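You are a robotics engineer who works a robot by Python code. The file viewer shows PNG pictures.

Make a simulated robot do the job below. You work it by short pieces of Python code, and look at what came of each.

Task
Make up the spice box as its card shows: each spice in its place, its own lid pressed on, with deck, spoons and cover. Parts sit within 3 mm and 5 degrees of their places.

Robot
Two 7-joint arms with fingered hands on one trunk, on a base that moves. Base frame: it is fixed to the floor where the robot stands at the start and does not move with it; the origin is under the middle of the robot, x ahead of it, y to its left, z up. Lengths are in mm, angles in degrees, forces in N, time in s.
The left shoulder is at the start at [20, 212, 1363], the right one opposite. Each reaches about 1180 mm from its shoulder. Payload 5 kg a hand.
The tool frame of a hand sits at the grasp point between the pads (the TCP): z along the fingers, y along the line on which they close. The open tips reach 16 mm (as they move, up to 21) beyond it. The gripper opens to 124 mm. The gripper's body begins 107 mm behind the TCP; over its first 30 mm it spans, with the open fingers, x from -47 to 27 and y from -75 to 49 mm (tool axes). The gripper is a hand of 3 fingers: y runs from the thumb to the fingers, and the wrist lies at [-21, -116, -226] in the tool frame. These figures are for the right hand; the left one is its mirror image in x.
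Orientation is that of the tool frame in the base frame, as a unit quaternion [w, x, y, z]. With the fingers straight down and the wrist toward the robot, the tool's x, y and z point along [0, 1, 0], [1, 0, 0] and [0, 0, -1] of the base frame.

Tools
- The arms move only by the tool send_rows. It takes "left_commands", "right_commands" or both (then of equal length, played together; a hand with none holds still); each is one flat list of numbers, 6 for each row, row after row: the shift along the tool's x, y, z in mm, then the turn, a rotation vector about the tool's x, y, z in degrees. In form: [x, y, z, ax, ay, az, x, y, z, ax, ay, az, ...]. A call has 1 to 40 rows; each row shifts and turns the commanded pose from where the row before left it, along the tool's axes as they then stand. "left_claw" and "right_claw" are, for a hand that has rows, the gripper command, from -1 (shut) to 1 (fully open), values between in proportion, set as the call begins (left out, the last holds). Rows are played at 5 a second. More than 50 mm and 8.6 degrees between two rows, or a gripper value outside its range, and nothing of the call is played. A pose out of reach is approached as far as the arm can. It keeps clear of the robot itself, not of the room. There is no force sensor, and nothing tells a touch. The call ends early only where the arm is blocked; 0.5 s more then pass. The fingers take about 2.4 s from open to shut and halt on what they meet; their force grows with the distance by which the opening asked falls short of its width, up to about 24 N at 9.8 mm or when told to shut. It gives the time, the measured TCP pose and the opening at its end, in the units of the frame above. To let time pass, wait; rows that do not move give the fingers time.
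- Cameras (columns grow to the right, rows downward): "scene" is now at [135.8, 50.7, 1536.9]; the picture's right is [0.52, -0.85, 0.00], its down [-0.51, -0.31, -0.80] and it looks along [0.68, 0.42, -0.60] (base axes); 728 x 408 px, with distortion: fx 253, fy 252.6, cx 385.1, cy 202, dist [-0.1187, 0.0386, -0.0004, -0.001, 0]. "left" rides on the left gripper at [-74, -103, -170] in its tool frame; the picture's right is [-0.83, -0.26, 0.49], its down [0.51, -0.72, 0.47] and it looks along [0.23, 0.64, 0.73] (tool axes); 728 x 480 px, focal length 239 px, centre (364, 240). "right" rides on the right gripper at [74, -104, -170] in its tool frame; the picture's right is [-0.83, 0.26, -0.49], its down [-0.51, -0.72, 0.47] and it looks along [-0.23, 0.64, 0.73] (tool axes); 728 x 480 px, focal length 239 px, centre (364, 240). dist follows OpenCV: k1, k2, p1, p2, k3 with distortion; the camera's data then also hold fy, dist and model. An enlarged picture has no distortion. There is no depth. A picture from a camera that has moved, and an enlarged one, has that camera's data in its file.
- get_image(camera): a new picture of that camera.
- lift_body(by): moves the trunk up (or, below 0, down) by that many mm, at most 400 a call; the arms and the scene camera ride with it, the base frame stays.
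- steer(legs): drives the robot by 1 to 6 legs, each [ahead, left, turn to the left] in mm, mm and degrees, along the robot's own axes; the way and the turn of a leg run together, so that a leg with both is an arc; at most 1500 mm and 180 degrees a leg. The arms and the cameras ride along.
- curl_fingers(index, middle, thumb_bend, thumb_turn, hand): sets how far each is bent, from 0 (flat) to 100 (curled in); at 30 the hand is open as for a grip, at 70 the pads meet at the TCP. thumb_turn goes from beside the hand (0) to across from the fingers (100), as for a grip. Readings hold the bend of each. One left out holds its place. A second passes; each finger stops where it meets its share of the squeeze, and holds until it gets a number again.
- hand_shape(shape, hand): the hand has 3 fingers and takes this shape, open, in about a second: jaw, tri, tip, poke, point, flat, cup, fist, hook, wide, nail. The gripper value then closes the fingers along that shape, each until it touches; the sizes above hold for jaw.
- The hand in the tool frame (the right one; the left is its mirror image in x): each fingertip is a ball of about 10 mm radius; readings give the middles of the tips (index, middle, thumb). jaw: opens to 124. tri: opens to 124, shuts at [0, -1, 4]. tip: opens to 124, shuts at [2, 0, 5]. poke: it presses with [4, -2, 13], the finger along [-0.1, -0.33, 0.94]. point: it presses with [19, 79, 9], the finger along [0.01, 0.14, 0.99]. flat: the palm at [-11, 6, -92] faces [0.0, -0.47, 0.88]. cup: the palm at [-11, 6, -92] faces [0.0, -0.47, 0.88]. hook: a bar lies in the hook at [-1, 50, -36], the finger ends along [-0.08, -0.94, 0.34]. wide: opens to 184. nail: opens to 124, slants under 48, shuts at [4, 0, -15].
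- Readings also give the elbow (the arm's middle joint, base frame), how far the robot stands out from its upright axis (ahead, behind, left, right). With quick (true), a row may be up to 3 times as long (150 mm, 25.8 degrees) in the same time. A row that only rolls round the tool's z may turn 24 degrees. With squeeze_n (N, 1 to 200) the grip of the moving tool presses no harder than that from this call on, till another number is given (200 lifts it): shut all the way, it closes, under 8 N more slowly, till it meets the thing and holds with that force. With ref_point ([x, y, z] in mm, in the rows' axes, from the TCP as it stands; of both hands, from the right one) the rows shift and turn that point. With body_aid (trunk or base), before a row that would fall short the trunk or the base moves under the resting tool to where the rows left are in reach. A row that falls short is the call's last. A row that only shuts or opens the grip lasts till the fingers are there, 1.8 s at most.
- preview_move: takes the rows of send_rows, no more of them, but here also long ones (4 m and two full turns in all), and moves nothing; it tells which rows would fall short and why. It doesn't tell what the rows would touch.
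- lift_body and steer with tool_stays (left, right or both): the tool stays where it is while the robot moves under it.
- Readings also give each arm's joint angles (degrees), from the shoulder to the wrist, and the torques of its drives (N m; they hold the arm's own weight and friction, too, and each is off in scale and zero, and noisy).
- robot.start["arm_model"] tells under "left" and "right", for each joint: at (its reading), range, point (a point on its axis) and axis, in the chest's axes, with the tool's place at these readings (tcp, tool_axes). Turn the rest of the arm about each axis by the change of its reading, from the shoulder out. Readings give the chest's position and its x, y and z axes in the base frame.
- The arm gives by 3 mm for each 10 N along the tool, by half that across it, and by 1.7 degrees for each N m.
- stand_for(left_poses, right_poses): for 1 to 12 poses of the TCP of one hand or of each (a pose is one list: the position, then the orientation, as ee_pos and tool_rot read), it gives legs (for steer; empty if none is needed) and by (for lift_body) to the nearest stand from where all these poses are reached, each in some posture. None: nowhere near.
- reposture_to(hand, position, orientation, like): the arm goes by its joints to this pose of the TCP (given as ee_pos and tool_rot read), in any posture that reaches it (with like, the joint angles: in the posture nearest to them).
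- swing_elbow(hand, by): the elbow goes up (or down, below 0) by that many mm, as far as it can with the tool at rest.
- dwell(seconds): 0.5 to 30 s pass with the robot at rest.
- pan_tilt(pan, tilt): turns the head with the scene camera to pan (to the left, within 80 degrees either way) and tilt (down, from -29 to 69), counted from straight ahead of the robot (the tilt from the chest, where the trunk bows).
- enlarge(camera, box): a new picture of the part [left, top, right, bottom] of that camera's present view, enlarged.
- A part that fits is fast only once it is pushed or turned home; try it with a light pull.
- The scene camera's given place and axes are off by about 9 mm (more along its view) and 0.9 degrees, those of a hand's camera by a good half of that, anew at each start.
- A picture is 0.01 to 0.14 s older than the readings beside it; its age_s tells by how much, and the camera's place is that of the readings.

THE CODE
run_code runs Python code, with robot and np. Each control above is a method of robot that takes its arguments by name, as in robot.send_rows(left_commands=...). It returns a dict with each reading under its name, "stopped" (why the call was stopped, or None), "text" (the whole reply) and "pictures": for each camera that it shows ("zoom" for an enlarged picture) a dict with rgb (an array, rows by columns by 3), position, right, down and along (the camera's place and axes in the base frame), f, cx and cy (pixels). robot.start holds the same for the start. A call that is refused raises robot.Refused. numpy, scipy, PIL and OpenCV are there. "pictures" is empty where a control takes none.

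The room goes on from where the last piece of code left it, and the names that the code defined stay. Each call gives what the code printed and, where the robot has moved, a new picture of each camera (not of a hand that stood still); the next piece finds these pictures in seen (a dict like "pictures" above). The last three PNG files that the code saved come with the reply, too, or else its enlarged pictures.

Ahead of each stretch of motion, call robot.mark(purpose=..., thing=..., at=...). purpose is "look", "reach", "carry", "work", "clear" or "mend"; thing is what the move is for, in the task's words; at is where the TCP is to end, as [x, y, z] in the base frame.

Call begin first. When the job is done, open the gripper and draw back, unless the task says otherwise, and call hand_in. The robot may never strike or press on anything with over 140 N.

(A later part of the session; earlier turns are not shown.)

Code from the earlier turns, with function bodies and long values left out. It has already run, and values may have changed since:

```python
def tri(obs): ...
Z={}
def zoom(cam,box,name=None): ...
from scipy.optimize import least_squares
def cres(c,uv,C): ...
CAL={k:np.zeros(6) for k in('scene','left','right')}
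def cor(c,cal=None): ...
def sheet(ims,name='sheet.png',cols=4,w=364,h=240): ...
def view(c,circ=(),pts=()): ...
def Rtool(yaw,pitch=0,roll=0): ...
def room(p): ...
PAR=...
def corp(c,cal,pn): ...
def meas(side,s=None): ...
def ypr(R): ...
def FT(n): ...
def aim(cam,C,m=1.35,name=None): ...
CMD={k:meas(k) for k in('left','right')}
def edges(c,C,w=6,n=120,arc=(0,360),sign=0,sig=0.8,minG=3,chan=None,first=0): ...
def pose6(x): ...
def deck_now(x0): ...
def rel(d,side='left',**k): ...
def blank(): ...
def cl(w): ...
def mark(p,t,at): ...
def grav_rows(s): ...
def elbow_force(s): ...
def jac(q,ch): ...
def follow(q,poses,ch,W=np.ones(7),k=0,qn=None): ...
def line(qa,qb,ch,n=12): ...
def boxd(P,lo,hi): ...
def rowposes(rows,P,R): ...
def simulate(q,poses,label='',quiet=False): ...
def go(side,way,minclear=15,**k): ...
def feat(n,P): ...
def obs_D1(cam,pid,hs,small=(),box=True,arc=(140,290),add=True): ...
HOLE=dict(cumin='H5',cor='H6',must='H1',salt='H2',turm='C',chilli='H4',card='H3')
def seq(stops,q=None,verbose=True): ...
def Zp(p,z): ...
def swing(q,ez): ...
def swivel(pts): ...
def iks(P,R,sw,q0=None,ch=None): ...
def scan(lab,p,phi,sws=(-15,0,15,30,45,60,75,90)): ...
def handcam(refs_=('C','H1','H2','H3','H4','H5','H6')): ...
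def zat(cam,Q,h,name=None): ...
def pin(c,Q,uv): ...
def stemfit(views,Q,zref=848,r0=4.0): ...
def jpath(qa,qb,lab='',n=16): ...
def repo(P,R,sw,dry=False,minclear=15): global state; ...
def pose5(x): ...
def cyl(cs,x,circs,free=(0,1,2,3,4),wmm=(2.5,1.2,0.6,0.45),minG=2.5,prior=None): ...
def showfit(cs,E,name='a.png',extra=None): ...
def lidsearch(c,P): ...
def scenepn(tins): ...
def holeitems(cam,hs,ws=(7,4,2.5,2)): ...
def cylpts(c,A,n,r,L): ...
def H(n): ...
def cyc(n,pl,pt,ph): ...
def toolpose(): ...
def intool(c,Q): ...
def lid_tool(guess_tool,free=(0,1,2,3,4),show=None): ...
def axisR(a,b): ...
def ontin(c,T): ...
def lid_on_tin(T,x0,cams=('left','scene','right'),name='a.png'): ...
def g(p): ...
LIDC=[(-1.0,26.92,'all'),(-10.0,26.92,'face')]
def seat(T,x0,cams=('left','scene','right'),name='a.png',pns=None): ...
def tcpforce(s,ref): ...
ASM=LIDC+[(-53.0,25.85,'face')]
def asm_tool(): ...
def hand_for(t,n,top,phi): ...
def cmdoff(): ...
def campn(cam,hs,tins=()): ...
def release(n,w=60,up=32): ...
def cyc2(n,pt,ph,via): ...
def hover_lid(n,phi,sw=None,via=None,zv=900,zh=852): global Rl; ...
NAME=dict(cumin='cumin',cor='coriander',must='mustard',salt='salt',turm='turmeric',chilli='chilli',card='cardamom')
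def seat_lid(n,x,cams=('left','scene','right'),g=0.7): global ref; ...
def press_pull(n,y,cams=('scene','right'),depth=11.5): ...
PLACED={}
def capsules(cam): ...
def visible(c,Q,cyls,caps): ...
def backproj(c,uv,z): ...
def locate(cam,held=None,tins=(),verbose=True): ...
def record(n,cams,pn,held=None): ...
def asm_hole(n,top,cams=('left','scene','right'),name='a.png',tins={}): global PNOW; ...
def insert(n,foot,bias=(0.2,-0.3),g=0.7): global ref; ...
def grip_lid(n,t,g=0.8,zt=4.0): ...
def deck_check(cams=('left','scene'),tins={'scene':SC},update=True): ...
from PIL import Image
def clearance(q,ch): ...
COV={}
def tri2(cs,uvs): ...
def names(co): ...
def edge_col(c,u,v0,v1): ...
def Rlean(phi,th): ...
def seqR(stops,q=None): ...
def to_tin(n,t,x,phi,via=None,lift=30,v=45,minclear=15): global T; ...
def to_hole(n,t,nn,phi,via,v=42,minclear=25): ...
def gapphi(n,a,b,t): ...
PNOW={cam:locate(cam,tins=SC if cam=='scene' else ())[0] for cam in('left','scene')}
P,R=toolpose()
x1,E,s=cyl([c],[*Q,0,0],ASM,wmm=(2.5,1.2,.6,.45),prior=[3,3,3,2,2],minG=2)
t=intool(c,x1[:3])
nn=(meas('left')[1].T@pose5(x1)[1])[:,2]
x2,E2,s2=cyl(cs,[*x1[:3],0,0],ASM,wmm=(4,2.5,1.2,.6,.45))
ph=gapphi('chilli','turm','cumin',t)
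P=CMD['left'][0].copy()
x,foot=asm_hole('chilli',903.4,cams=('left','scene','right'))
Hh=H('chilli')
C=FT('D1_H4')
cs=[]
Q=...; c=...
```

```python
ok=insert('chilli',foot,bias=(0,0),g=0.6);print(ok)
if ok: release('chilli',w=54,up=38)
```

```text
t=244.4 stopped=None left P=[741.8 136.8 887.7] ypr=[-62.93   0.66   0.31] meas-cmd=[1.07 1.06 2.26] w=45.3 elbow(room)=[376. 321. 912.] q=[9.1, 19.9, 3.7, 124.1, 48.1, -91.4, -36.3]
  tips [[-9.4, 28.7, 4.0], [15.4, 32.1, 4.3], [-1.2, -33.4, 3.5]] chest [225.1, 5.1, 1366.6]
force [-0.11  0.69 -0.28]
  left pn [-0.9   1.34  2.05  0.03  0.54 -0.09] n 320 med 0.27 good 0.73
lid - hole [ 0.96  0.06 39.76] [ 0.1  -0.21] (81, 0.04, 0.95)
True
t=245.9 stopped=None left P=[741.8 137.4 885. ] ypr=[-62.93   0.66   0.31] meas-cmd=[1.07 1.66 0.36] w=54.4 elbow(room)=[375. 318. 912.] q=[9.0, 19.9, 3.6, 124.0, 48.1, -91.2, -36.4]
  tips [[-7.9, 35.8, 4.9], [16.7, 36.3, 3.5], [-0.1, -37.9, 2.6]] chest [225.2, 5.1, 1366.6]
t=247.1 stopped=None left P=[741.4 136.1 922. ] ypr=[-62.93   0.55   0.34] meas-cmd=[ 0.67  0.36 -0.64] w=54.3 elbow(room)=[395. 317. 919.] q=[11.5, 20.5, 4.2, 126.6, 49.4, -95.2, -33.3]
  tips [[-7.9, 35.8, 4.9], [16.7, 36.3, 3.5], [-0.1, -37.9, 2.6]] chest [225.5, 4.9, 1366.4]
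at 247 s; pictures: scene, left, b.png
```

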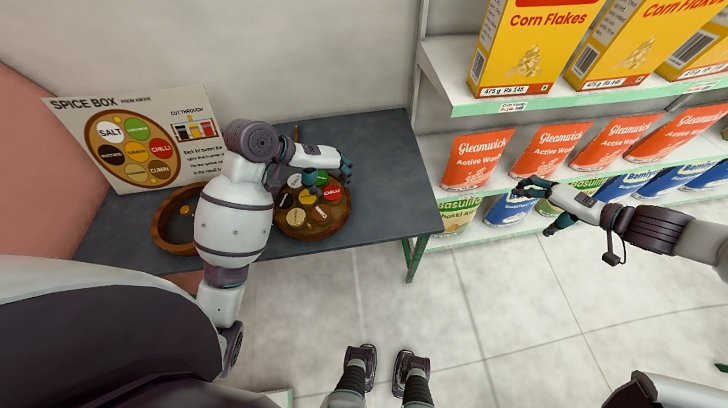

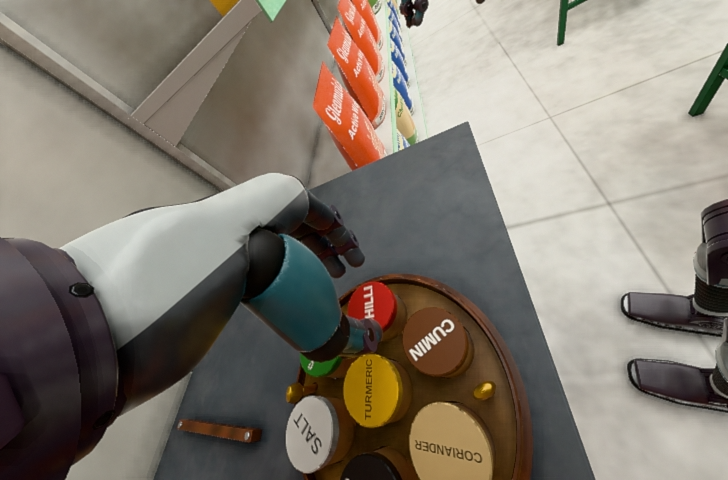

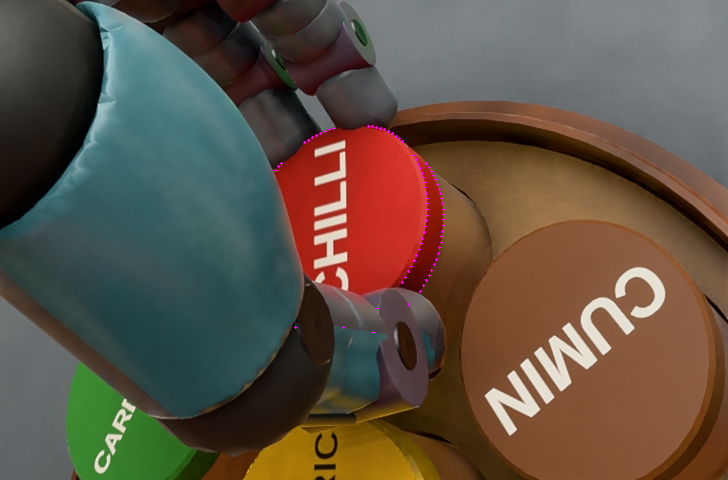

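```python
PNOW={cam:locate(cam)[0] for cam in('left','scene','right')};record('chilli',('left','scene','right'),PNOW)
for k in('E_s','E_i'): print(k,FT(k))
print({k:round(float(v),2) for k,v in PAR.items() if np.ndim(v)==0})
```

```text
left pn [-1.36  0.85  1.15  0.09  0.52 -0.22] n 399 med 0.31 good 0.74
  scene pn [-0.07  0.62  0.52 -0.   -0.02  0.18] n 417 med 0.21 good 0.9
  right pn [-0.18 -3.77 -1.84 -0.28  0.09 -0.25] n 495 med 0.48 good 0.58
chilli lid - hole [ 0.84  0.07 37.91] lean [0.04 0.31] (425, 0.05, 0.98)
E_s [737.63 207.66 846.32 117.02]
E_i [737.63 207.66 853.42 107.97]
{'zT': 862.49, 'rT': 25.98, 'D0x': 992.66, 'D0y': 375.82, 'D0z': 838.34, 'D0a': 8.1, 'pitch': 70.1, 'rh': 26.66, 'ro': 107.28, 'Bx': 737.78, 'By': 207.68, 'Bz': 853.42, 'Bri': 107.97, 'T_chillix': 1089.8, 'T_chilliy': 136.49, 'T_turmx': 1111.31, 'T_turmy': 38.38, 'T_cuminx': 1078.83, 'T_cuminy': -61.37, 'T_corx': 951.82, 'T_cory': 96.35, 'T_cardx': 872.01, 'T_cardy': -77.33, 'T_mustx': 793.69, 'T_musty': 386.79, 'Bsz': 846.32, 'Bsr': 117.02, 'Bor': 110.04, 'D1x': 737.7, 'D1y': 208.82, 'D1z': 842.42, 'D1a': 7.95, 'Ex': 737.63, 'Ey': 207.66, 'ps': 91.09, 'rs': 4.87}
at 247 s; pictures: 929_zoom.png, 930_zoom.png, 931_zoom.png
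```

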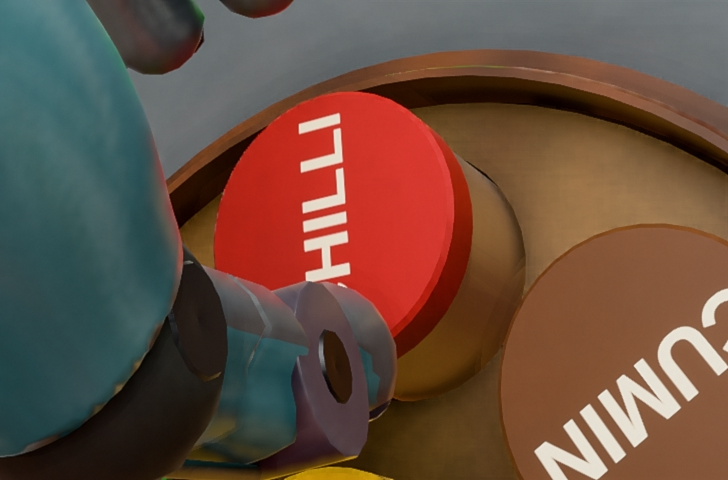

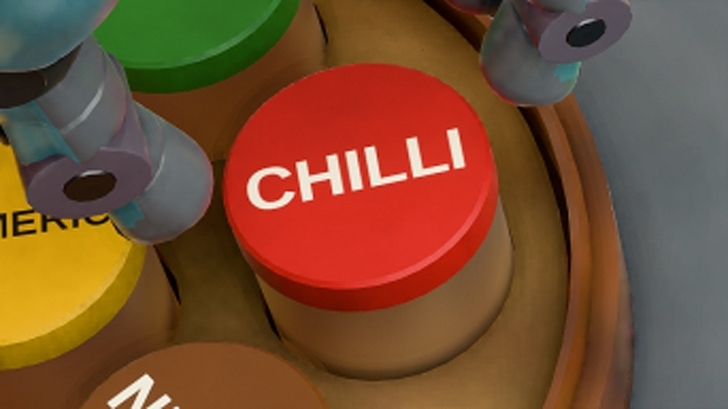

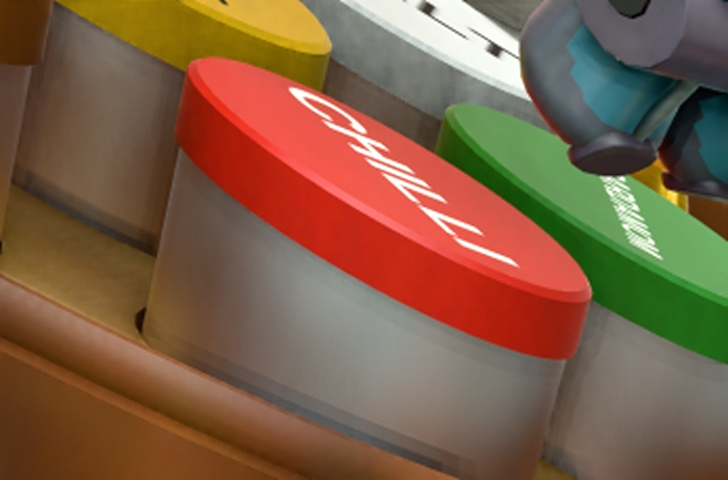

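```python
cS=COV['S'];cL=COV['L'];sS=lambda pts:np.array(pts,float)/2
def jointfit(obs,C,free):
    C=np.array(C,float)
    def f(p):
        D=C.copy();D[free]=p;return np.concatenate([cres(c,uv,D) for c,uv in obs])
    s=least_squares(f,C[free],loss='soft_l1',f_scale=0.5);C[free]=s.x;return C,np.median(np.abs(s.fun))
topS=sS([(850,38),(600,100),(400,233),(300,365),(245,550),(330,712),(1130,230),(1100,400),(945,603),(700,725),(530,763)])
topL=sS([(472,380),(560,165),(720,62),(930,32),(1200,85),(1400,192),(540,600),(730,800),(1000,922),(1220,955)])
C1,e=jointfit([(cS,topS),(cL,topL)],[698,570,860,117],[0,1,2,3]);print('top outer',C1,e)
inS=sS([(830,86),(530,192),(345,405),(320,510),(420,672),(560,697),(850,610),(1020,420),(1063,270)])
inL=sS([(525,370),(600,190),(805,86),(955,78),(1130,115),(1300,205),(600,585),(830,762),(1120,833),(1330,795)])
C2,e=jointfit([(cS,inS),(cL,inL)],[698,570,860,100],[0,1,2,3]);print('top inner',C2,e)
for it in range(2):
    C1,e=jointfit([(c,edges(c,C1,w=2.5,n=150,minG=4)) for c in(cS,cL,COV['S2'],COV['L2'])],C1,[0,1,2,3])
    C2,e2=jointfit([(c,edges(c,C2,w=2.0,n=150,minG=4)) for c in(cS,cL,COV['S2'],COV['L2'])],C2,[0,1,2,3])
print(C1,e,C2,e2)
C3,e=jointfit([(cS,sS([(1210,340),(1150,540),(1000,700),(800,795),(650,815)]))],[C1[0],C1[1],816,C1[3]],[2]);print('bottom outer',C3,e)
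C4,e=jointfit([(cS,sS([(960,134),(750,172),(560,283),(440,430),(400,600)]))],[C1[0],C1[1],C3[2],110],[3]);print('bottom inner',C4,e)
k2=COV['L2k'];kL=COV['Lk'];kS=COV['Sk'];f=409/480
K1,e=jointfit([(k2,np.array([(203,200),(240,145),(310,108),(385,98),(460,110),(498,150)],float)),(kL,np.array([(212,245),(250,194),(300,186),(360,202),(400,250)],float)),(kS,np.array([(272,290*f),(290,240*f),(335,203*f),(380,191*f)]))],[698,570,888,14],[0,1,2,3]);print('knob top',K1,e)
K2,e=jointfit([(k2,np.array([(192,285),(205,312),(245,331),(300,337),(370,328),(420,305),(460,275)],float)),(kL,np.array([(230,310),(270,341),(315,352),(360,340)],float))],[*K1[:2],875,K1[3]],[2]);print('head bottom',K2,e)
K3,e=jointfit([(k2,np.array([(232,345),(255,369),(295,376),(340,368),(372,345)],float)),(kS,np.array([(493,330*f),(470,368*f),(435,382*f),(410,374*f)]))],[*K1[:2],860,8],[2,3]);print('stem foot',K3,e)
sheet([view(cS,circ=[C1,C2,C3,C4]),view(COV['L2'],circ=[C1,C2,C3,C4]),view(k2,circ=[K1,K2,K3]),view(kS,circ=[K1,K2,K3])],'a.png',cols=2,w=728,h=480)
```

```text
top outer [698.78 571.16 861.46 118.33] 0.6891509183064661
top inner [697.83 570.01 863.11  99.32] 0.7001115746157431
[698.56 570.91 863.54 117.99] 0.5751832559682866 [698.33 570.7  863.64  99.76] 0.46117693103459567
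bottom outer [698.56 570.91 814.37 117.99] 2.2033800856114283
bottom inner [698.56 570.91 814.37 114.64] 1.6420262966776336
knob top [699.25 570.76 889.43  13.47] 2.6697548925716488
head bottom [699.25 570.76 875.28  13.47] 3.717503216344951
stem foot [699.25 570.76 862.37   8.2 ] 0.15986553008344453
at 247 s; pictures: a.png
```

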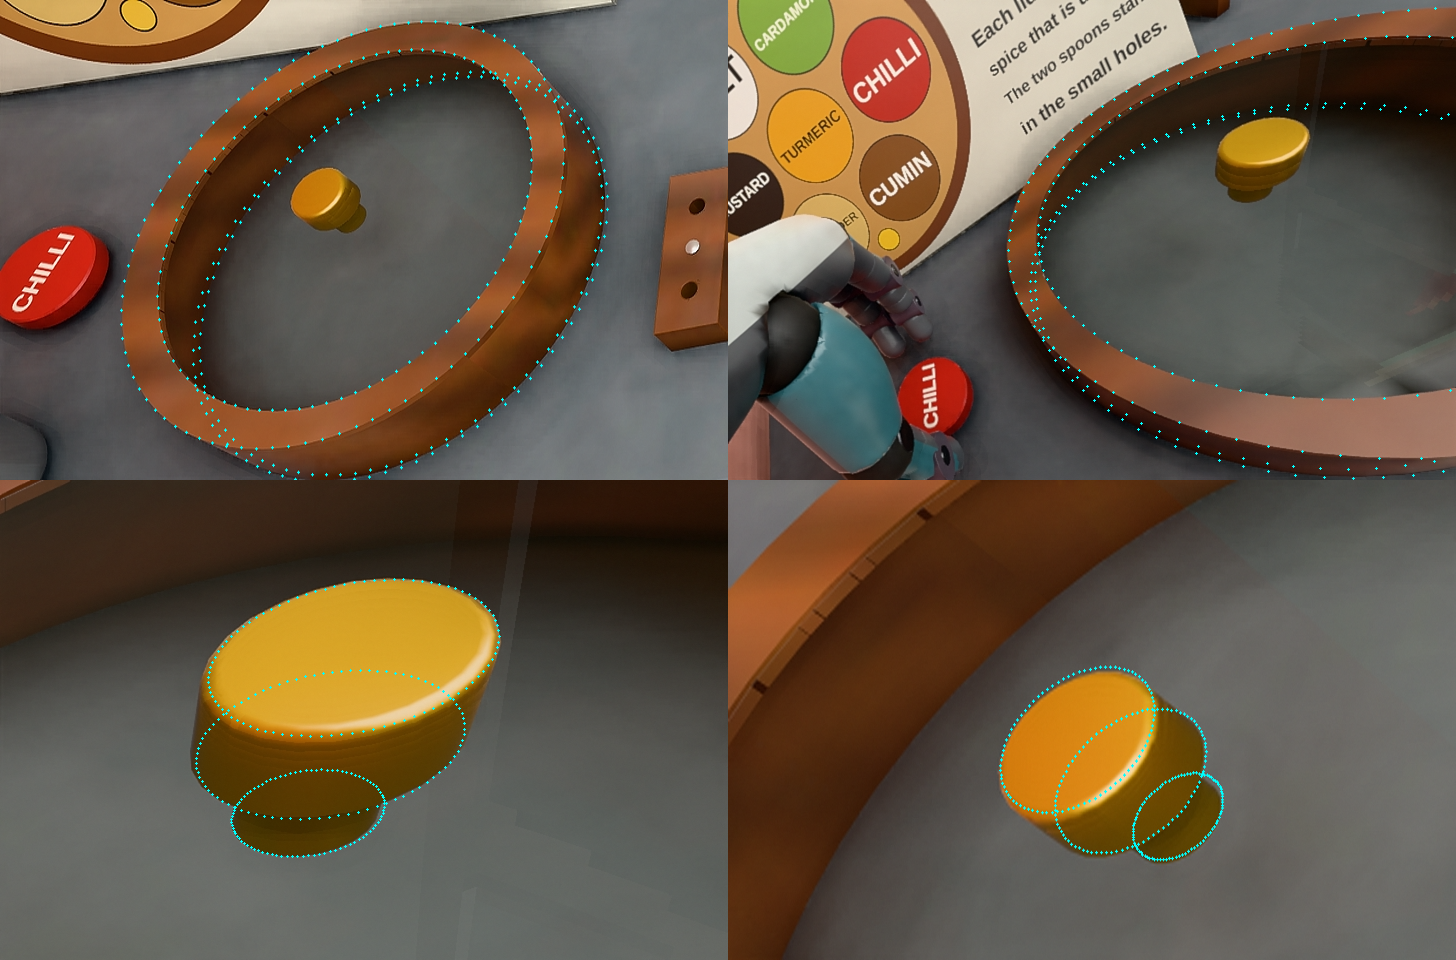

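```python
imgs=[COV['S'],COV['S2'],COV['L'],COV['L2']]
def covfit(p0):
    p=np.array(p0,float)
    for w in(2.5,1.8,1.5):
        E=[]
        def cams(p):
            out=[]
            for i,c in enumerate(imgs):
                d=dict(c);d['position']=c['position']+p[6+3*i:9+3*i];out.append(d)
            return out
        def circs(p): return [[p[0],p[1],p[2],p[3]],[p[0],p[1],p[2],p[4]],[p[0],p[1],816.0,p[3]]]
        for i,c in enumerate(cams(p)):
            az=np.degrees(np.arctan2(*(c['position'][:2]-p[:2])[::-1]))
            for j,C in enumerate(circs(p)):
                if j==2 and i==2: continue
                uv=edges(c,C,w=w,n=150 if j<2 else 60,arc=(0,360) if j<2 else ((az-70,az+70) if i<2 else (az-35,az+35)),minG=4 if j<2 else 2.5)
                if len(uv)>5: E.append((i,j,uv))
        def f(p):
            cs=cams(p);Cs=circs(p);return np.concatenate([cres(cs[i],uv,Cs[j]) for i,j,uv in E]+[p[6:12]/0.6,p[12:]/1.5,[p[5]]])
        s=least_squares(f,p,loss='cauchy',f_scale=0.4);p=s.x
    cs=cams(p);Cs=circs(p)
    print(p,[(i,j,len(uv),round(float(np.median(np.abs(cres(cs[i],uv,Cs[j])))),2)) for i,j,uv in E])
    return p,cs,E
pc,csC,EC=covfit([698.5,570.8,863,117.5,99.7,0]+[0]*12)
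sheet([view(c,pts=[p for e in EC if e[0]==i for p in e[2]]) for i,c in enumerate(csC)],'a.png',cols=2,w=728,h=480)
Kc=np.array([pc[0],pc[1],0]);Bc=FT('E_s')[:3]
for phi in(-60,-30,0):
    print('phi',phi)
    seq([('over',Zp(Kc,935),phi),('knob',Zp(Kc,885),phi),('up',Zp(Kc,970),phi),('box',Zp(Bc,970),phi),('down',Zp(Bc,915),phi),('away',Zp(Bc,1000),phi)])
```

```text
[699.16 571.74 861.99 118.1  100.03  -0.     0.07  -0.18  -0.01  -0.15   0.03  -1.     0.92   0.82  -0.54  -0.01   0.28  -1.96] [(0, 0, 145, 0.08), (0, 1, 150, 0.1), (0, 2, 50, 0.08), (1, 0, 147, 0.19), (1, 1, 150, 0.22), (1, 2, 60, 0.11), (2, 0, 112, 0.15), (2, 1, 130, 0.15), (3, 0, 97, 0.11), (3, 1, 104, 0.16), (3, 2, 47, 0.23)]
phi -60
over           q [ -4  36  47 104  75 -99 -60] elbow [ 331  482 1000] near {'upper-Lshelf': 34, 'fore-Lshelf': 34} limit j6 16
knob           q [ -5  34  45 101  73 -95 -64] elbow [321 469 989] near {'upper-Lshelf': 29, 'fore-Lshelf': 29} limit j6 17
up             q [  -4   38   49  106   77 -101  -57] elbow [ 340  492 1009] near {'upper-Lshelf': 31, 'fore-Lshelf': 31} limit j6 14
box            q [  9  27  12 131  53 -96 -23] elbow [397 375 938] near {'upper-Lshelf': 41, 'fore-Lshelf': 41} limit j4 13
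down           q [  5  25  11 128  50 -90 -28] elbow [363 371 931] near {} limit j4 14
away           q [ 12  28  13 133  55 -99 -20] elbow [419 375 944] near {} limit j4 11
phi -30
over           q [ -5  28  51 113  60 -91 -36] elbow [300 437 965] near {'upper-Lshelf': 26, 'fore-Lshelf': 26} limit j4 16
knob           q [ -5  26  49 110  58 -87 -40] elbow [287 420 954] near {'upper-Lshelf': 26, 'fore-Lshelf': 26} limit j6 25
up             q [ -4  31  53 115  61 -94 -33] elbow [312 449 973] near {'upper-Lshelf': 26, 'fore-Lshelf': 26} limit j6 21
box            q [  7  18  11 138  29 -98  -3] elbow [361 316 909] near {'upper-Lshelf': 33, 'fore-Lshelf': 33} limit j4 6
down           q [  3  17  11 134  26 -90  -5] elbow [319 315 906] near {} limit j4 7
away           q [  11   19   12  140   30 -102   -1] elbow [387 314 912] near {} limit j4 4
phi 0
over           q [ -2  21  51 121  38 -89 -11] elbow [292 381 933] near {'upper-Lshelf': 62, 'fore-Lshelf': 63} limit j4 14
knob           q [ -4  18  49 118  36 -83 -14] elbow [275 362 925] near {'upper-Lshelf': 65, 'fore-Lshelf': 66} limit j4 24
up             q [ -1  23  52 123  39 -93  -9] elbow [307 396 940] near {'upper-Lshelf': 59, 'fore-Lshelf': 60} limit j4 21
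box            q [   9    9    6  141    0 -103   15] elbow [344 238 889] near {'upper-Lshelf': 69} limit j4 3
down           q [  3   8   6 137  -1 -94  16] elbow [299 244 889] near {} limit j4 4
away           q [  12    9    7  143    1 -108   15] elbow [374 233 892] near {} limit j4 1
at 247 s; pictures: a.png
```

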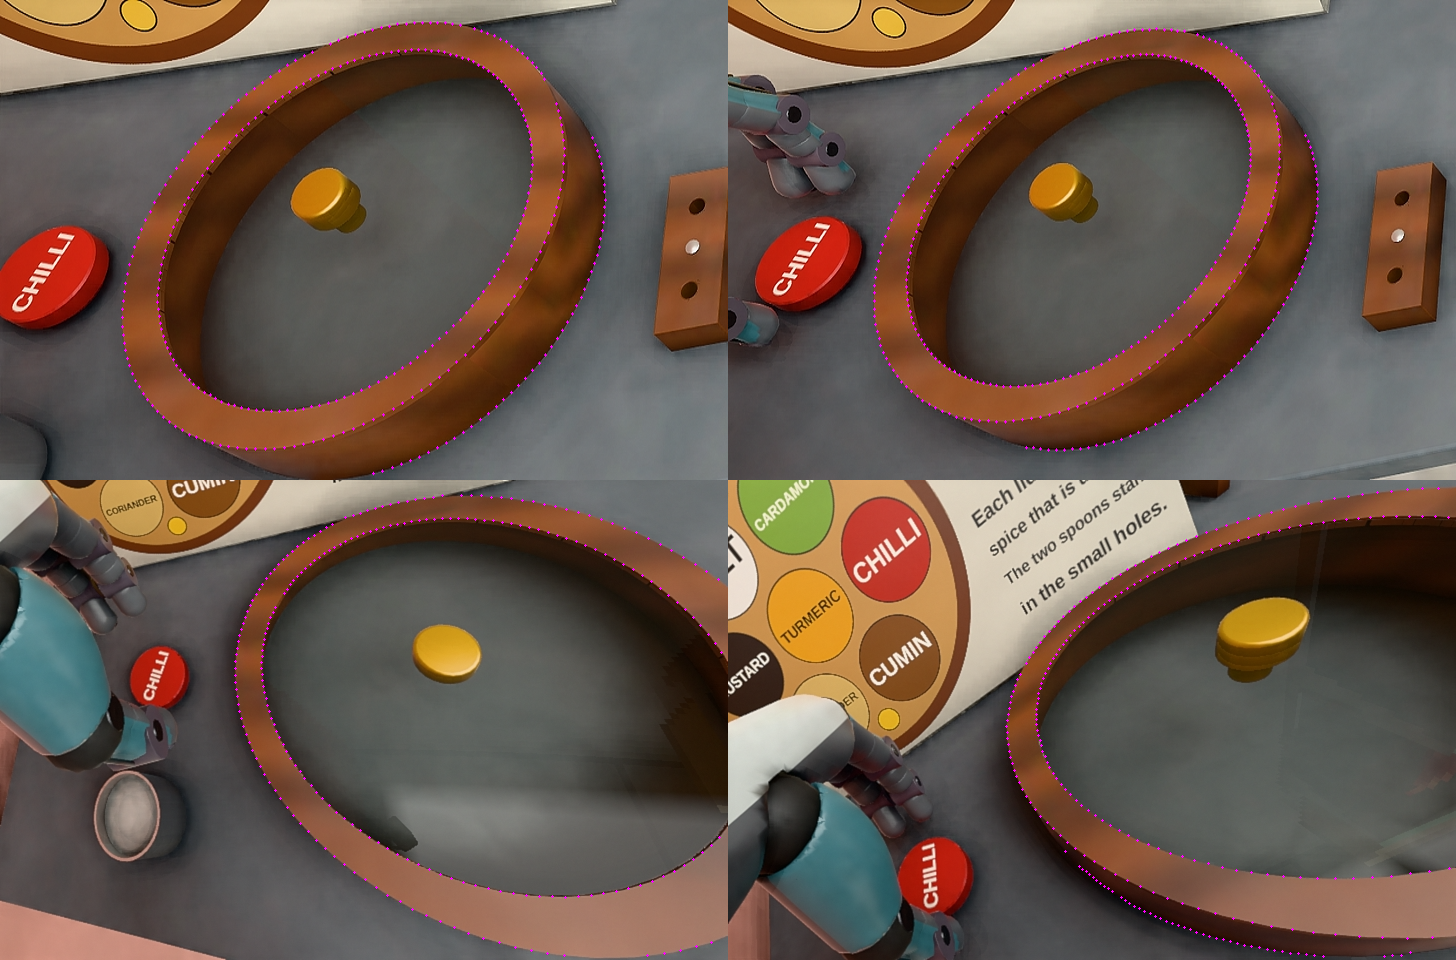

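```python
def shifted(c,d):
    e=dict(c);e['position']=c['position']+d;return e
ks=[shifted(COV['Sk'],pc[6:9]),shifted(COV['Lk'],pc[12:15]),shifted(COV['L2k'],pc[15:18])]
for c in ks:
    x,E,s=cyl([c],[pc[0],pc[1],888.3,0,0],[(-1,13.9,'all'),(-14,14,'face')],free=(0,1,2),wmm=(2.5,1.2,.6,.45),prior=[9,9,.3,1,1]);print(x,s)
KN=[(-1,13.9,'all'),(-14,14,'face')];KT=np.array([pc[0],pc[1],888.3])
NAME['cover']='cover'
Rl=Rtool(-10+8);Pk=Zp(KT,884.8)-Rl@[3.8,0.5,0];mark('reach','cover',Pk)
way=[(np.array([725,330,935.]),Rtool(-35+8)),(Zp(Pk,940)+[3,-25,0],Rl),(Zp(Pk,920),Rl),(Zp(Pk,901),Rl)]
go('left',way,claw=cl(48),v=46,acc=14,vend=5,rnd=25)
def knob_tool(guess,free=(0,1,2),show='z0.png'):
    P,R=toolpose();Q=P+R@np.array(guess,float)
    c=cor(aim('left',[*(Q-[0,0,6]),14],2.6));x,E,s=cyl([c],[*Q,0,0],KN,free=free,wmm=(4,2.5,1.2,.6,.45),prior=[4,4,2,2,2])
    t=intool(c,x[:3]);print('knob',x,s,'in tool',t);showfit([c],E,show);return x,t
P,R=toolpose();x,t=knob_tool(R.T@(KT+[0,0,1.2]-P))
```

```text
[702.12 576.45 883.67   0.     0.  ] (165, 0.04, 0.93)
[699.78 571.3  886.45   0.     0.  ] (133, 0.06, 0.98)
[699.57 571.12 888.04   0.     0.  ] (157, 0.07, 0.92)
t=250.8 stopped=None left P=[698.6 568.3 899.1] ypr=[-1.94 -0.    0.  ] meas-cmd=[ 0.07  0.34 -1.9 ] w=48.3 elbow(room)=[281. 383. 933.] q=[-3.5, 20.5, 50.4, 117.2, 43.7, -85.9, -22.2]
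  tips [[-7.7, 34.2, 5.6], [14.8, 33.1, 4.5], [0.0, -36.5, 2.1]] chest [225.4, 5.9, 1365.6]
knob [700.17 572.43 887.72   0.     0.  ] (145, 0.05, 0.88) in tool [ 4.73  1.52 11.25]
at 251 s; pictures: scene, left, z0.png
```

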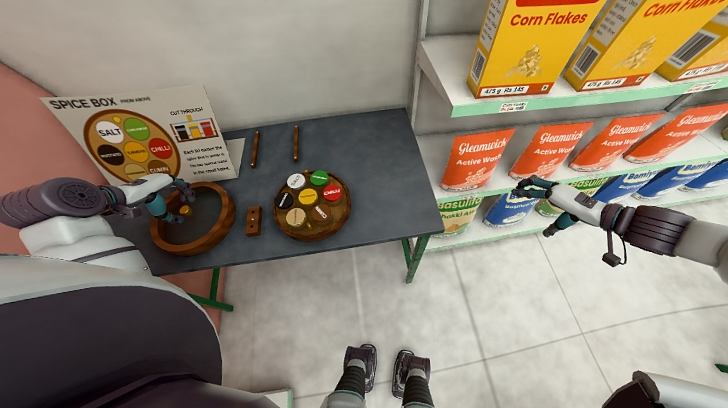

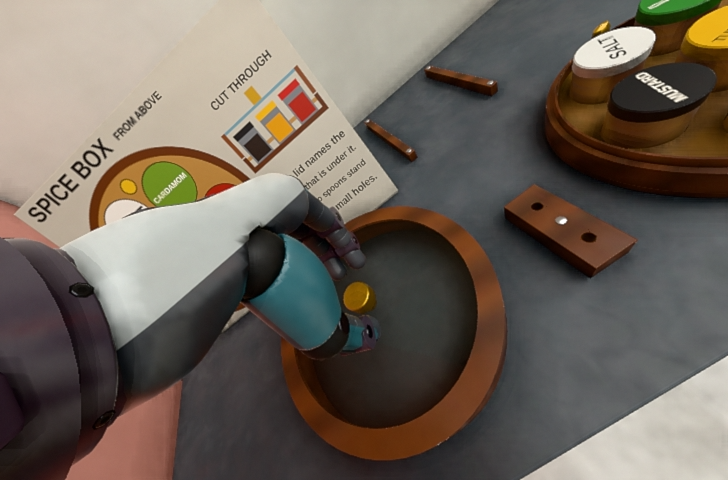

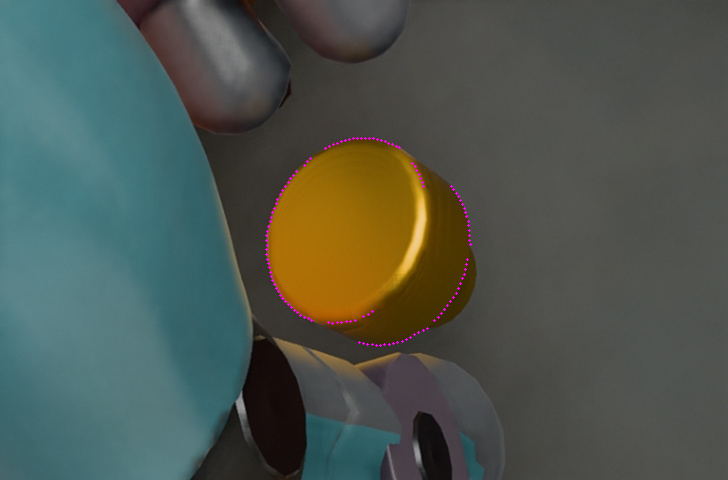

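```python
pS,_=locate('scene');pL,_=locate('left');pR,_=locate('right')
view(corp(aim('scene',[*FT('E_s')[:2],858,120],1.05),CAL,pS)).resize((1456,818)).save('a.png')
z=zoom('left',[190,45,380,180]);Image.fromarray(z['rgb']).save('b.png')
ims=[]
for sp in('sA','sB'):
    C=FT('D1_'+sp)
    for cam,p in(('scene',pS),('right',pR)):
        c=corp(aim(cam,[C[0],C[1],862,20],1.6),CAL,p);ims.append(view(c,circ=[C,[C[0],C[1],880,1.5],[C[0],C[1],870,1.5],[C[0],C[1],860,1.5]]))
sheet(ims,'c.png',cols=2,w=728,h=440)
for n in HOLE:
    c=corp(aim('scene',[*Zp(H(n),870),27],1.8),CAL,pS);x_,E,s=cyl([c],[*Zp(H(n),880.6),0,0],LIDC,free=(0,1,3,4),wmm=(2.5,1.2,.6,.45));print(n,x_[:2]-H(n)[:2],x_[3:],s)
```

```text
scene pn [-0.69  0.4   0.12 -0.04  0.03  0.19] n 657 med 0.25 good 0.84
  left pn [-4.92 -1.26  5.86 -0.15  1.38  0.25] n 210 med 0.4 good 0.66
  right pn [-0.95 -3.74 -1.75 -0.33  0.06 -0.18] n 509 med 0.38 good 0.63
cumin [ 0.48 -0.04] [-0.08  0.03] (153, 0.04, 0.97)
cor [-0.47  0.55] [ 0.15 -0.13] (172, 0.03, 0.99)
must [-0.97  0.62] [0.04 0.05] (164, 0.03, 0.99)
salt [0.48 0.54] [-0.1  -0.09] (172, 0.03, 1.0)
turm [-0.82  0.72] [-0.27 -0.05] (171, 0.04, 0.99)
chilli [ 0.39 -0.08] [-0.01  0.07] (170, 0.02, 0.99)
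card [-0.94  0.41] [ 0.06 -0.07] (170, 0.03, 0.98)
at 251 s; pictures: a.png, b.png, c.png
```

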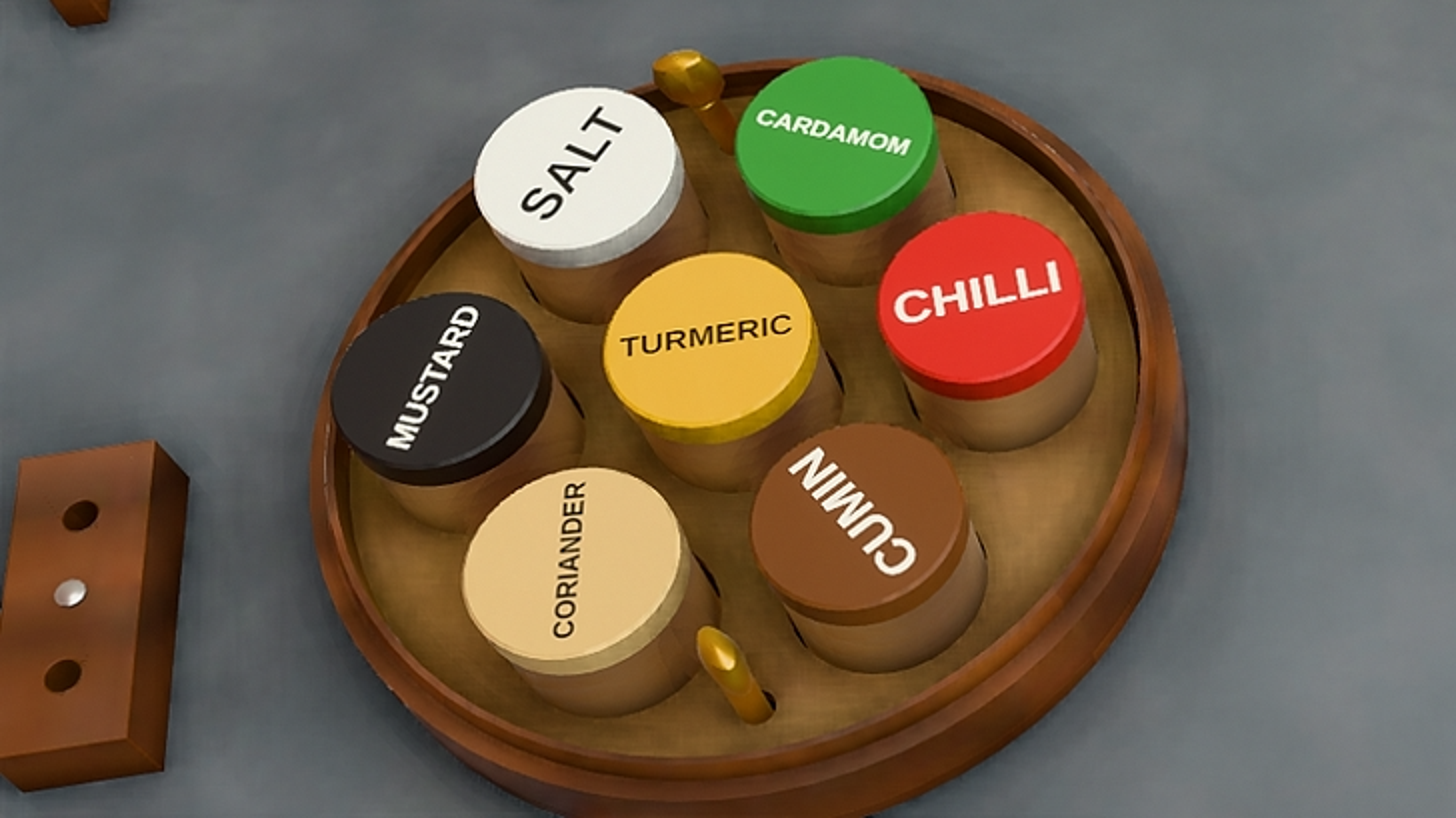

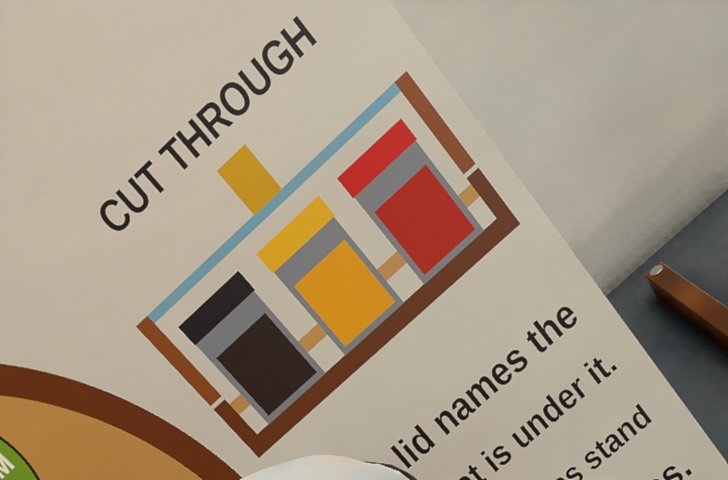

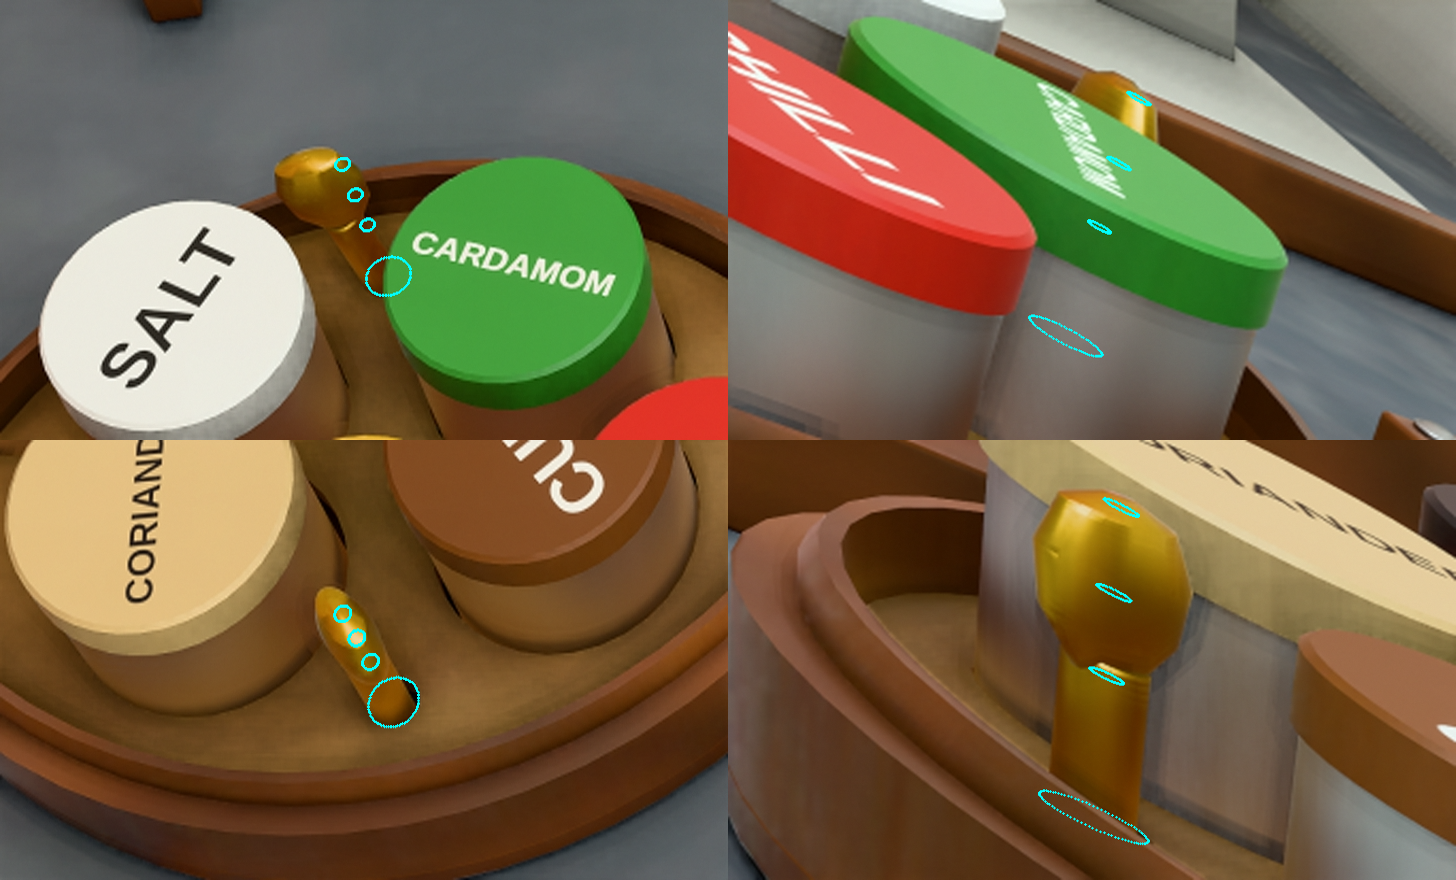

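```python
C=FT('D1_sA');print(C)
ims=[];SP={}
for cam,p in(('scene',pS),('right',pR),('left',pL)):
    c=corp(aim(cam,[C[0],C[1],865,18],1.5),CAL,p);SP[cam]=c;ims.append(view(c,circ=[C,[C[0],C[1],880,1],[C[0],C[1],870,1],[C[0],C[1],860,1]]+[[*PLACED[n][:2],879.6,26.9] for n in('salt','card')]));print(cam,c['position'],c['rgb'].shape)
for im,nm in zip(ims,'abc'): im.save(nm+'.png')
import glob,os
print(sorted(glob.glob('*.png'),key=os.path.getmtime)[-5:],len(glob.glob('*.png')),os.getcwd())
```

```text
[827.91 221.42 842.42   4.87]
scene [ 351.18   -1.07 1493.46] (409, 728, 3)
right [ 477.5  -450.04 1031.87] (480, 728, 3)
left [ 595.55  496.97 1071.2 ] (480, 728, 3)
['z1.png', 'z0.png', 'a.png', 'b.png', 'c.png'] 21 /workdir/runs/start0
at 251 s; pictures: a.png, b.png, c.png
```

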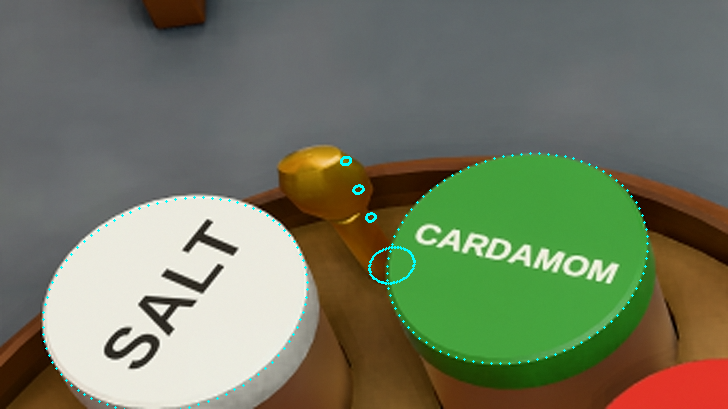

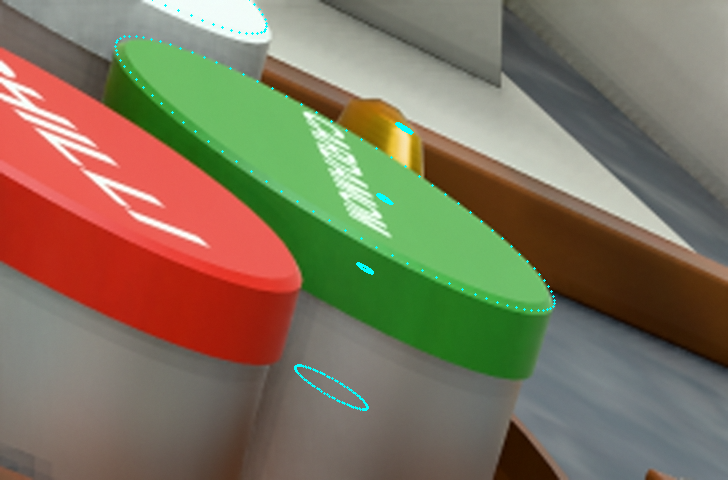

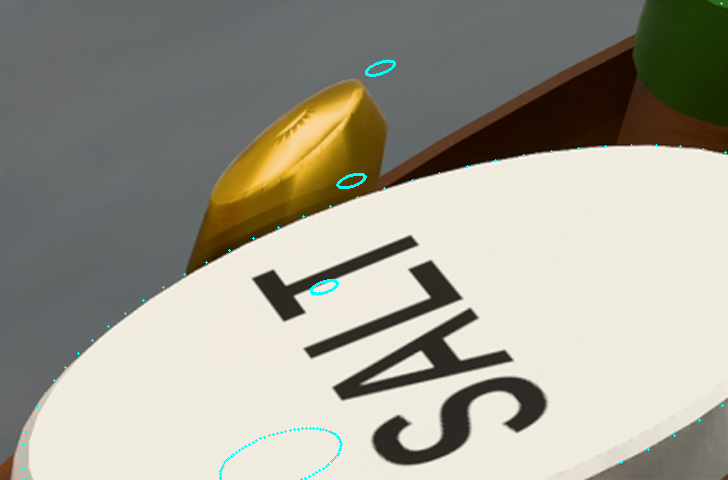

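```python
Ptop,res=tri([(SP['scene'],309,155),(SP['right'],374,103),(SP['left'],292,128)]);print(Ptop,res,Ptop-C[:3],'room',room(Ptop)-room(C[:3]))
c=corp(aim('scene',[C[0],C[1]+3,860,12],1.4),CAL,pS);im=view(c,circ=[C]);im.resize((1456,818),Image.LANCZOS).save('a.png');SP['s2']=c
CB=FT('D1_sB');ims=[]
for cam,p in(('scene',pS),('right',pR)):
    c=corp(aim(cam,[CB[0],CB[1],862,16],1.5),CAL,p);SP['B'+cam]=c;ims.append(view(c,circ=[CB]))
ims[0].resize((1456,818),Image.LANCZOS).save('b.png');ims[1].resize((1456,960),Image.LANCZOS).save('c.png')
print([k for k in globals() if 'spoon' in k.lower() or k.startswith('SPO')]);print(list(Z.keys()))
```

```text
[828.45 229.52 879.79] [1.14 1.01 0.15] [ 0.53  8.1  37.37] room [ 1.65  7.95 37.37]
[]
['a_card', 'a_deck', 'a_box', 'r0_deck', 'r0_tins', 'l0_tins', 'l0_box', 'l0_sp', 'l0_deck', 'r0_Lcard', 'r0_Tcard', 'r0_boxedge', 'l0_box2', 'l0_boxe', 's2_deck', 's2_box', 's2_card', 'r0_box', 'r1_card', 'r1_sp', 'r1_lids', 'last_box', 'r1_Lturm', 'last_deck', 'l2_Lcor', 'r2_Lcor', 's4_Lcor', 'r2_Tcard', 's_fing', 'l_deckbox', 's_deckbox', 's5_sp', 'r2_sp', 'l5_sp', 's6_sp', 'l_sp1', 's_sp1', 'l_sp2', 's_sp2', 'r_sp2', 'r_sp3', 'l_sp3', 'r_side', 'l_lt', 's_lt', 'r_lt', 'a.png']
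at 251 s; pictures: a.png, b.png, c.png
```

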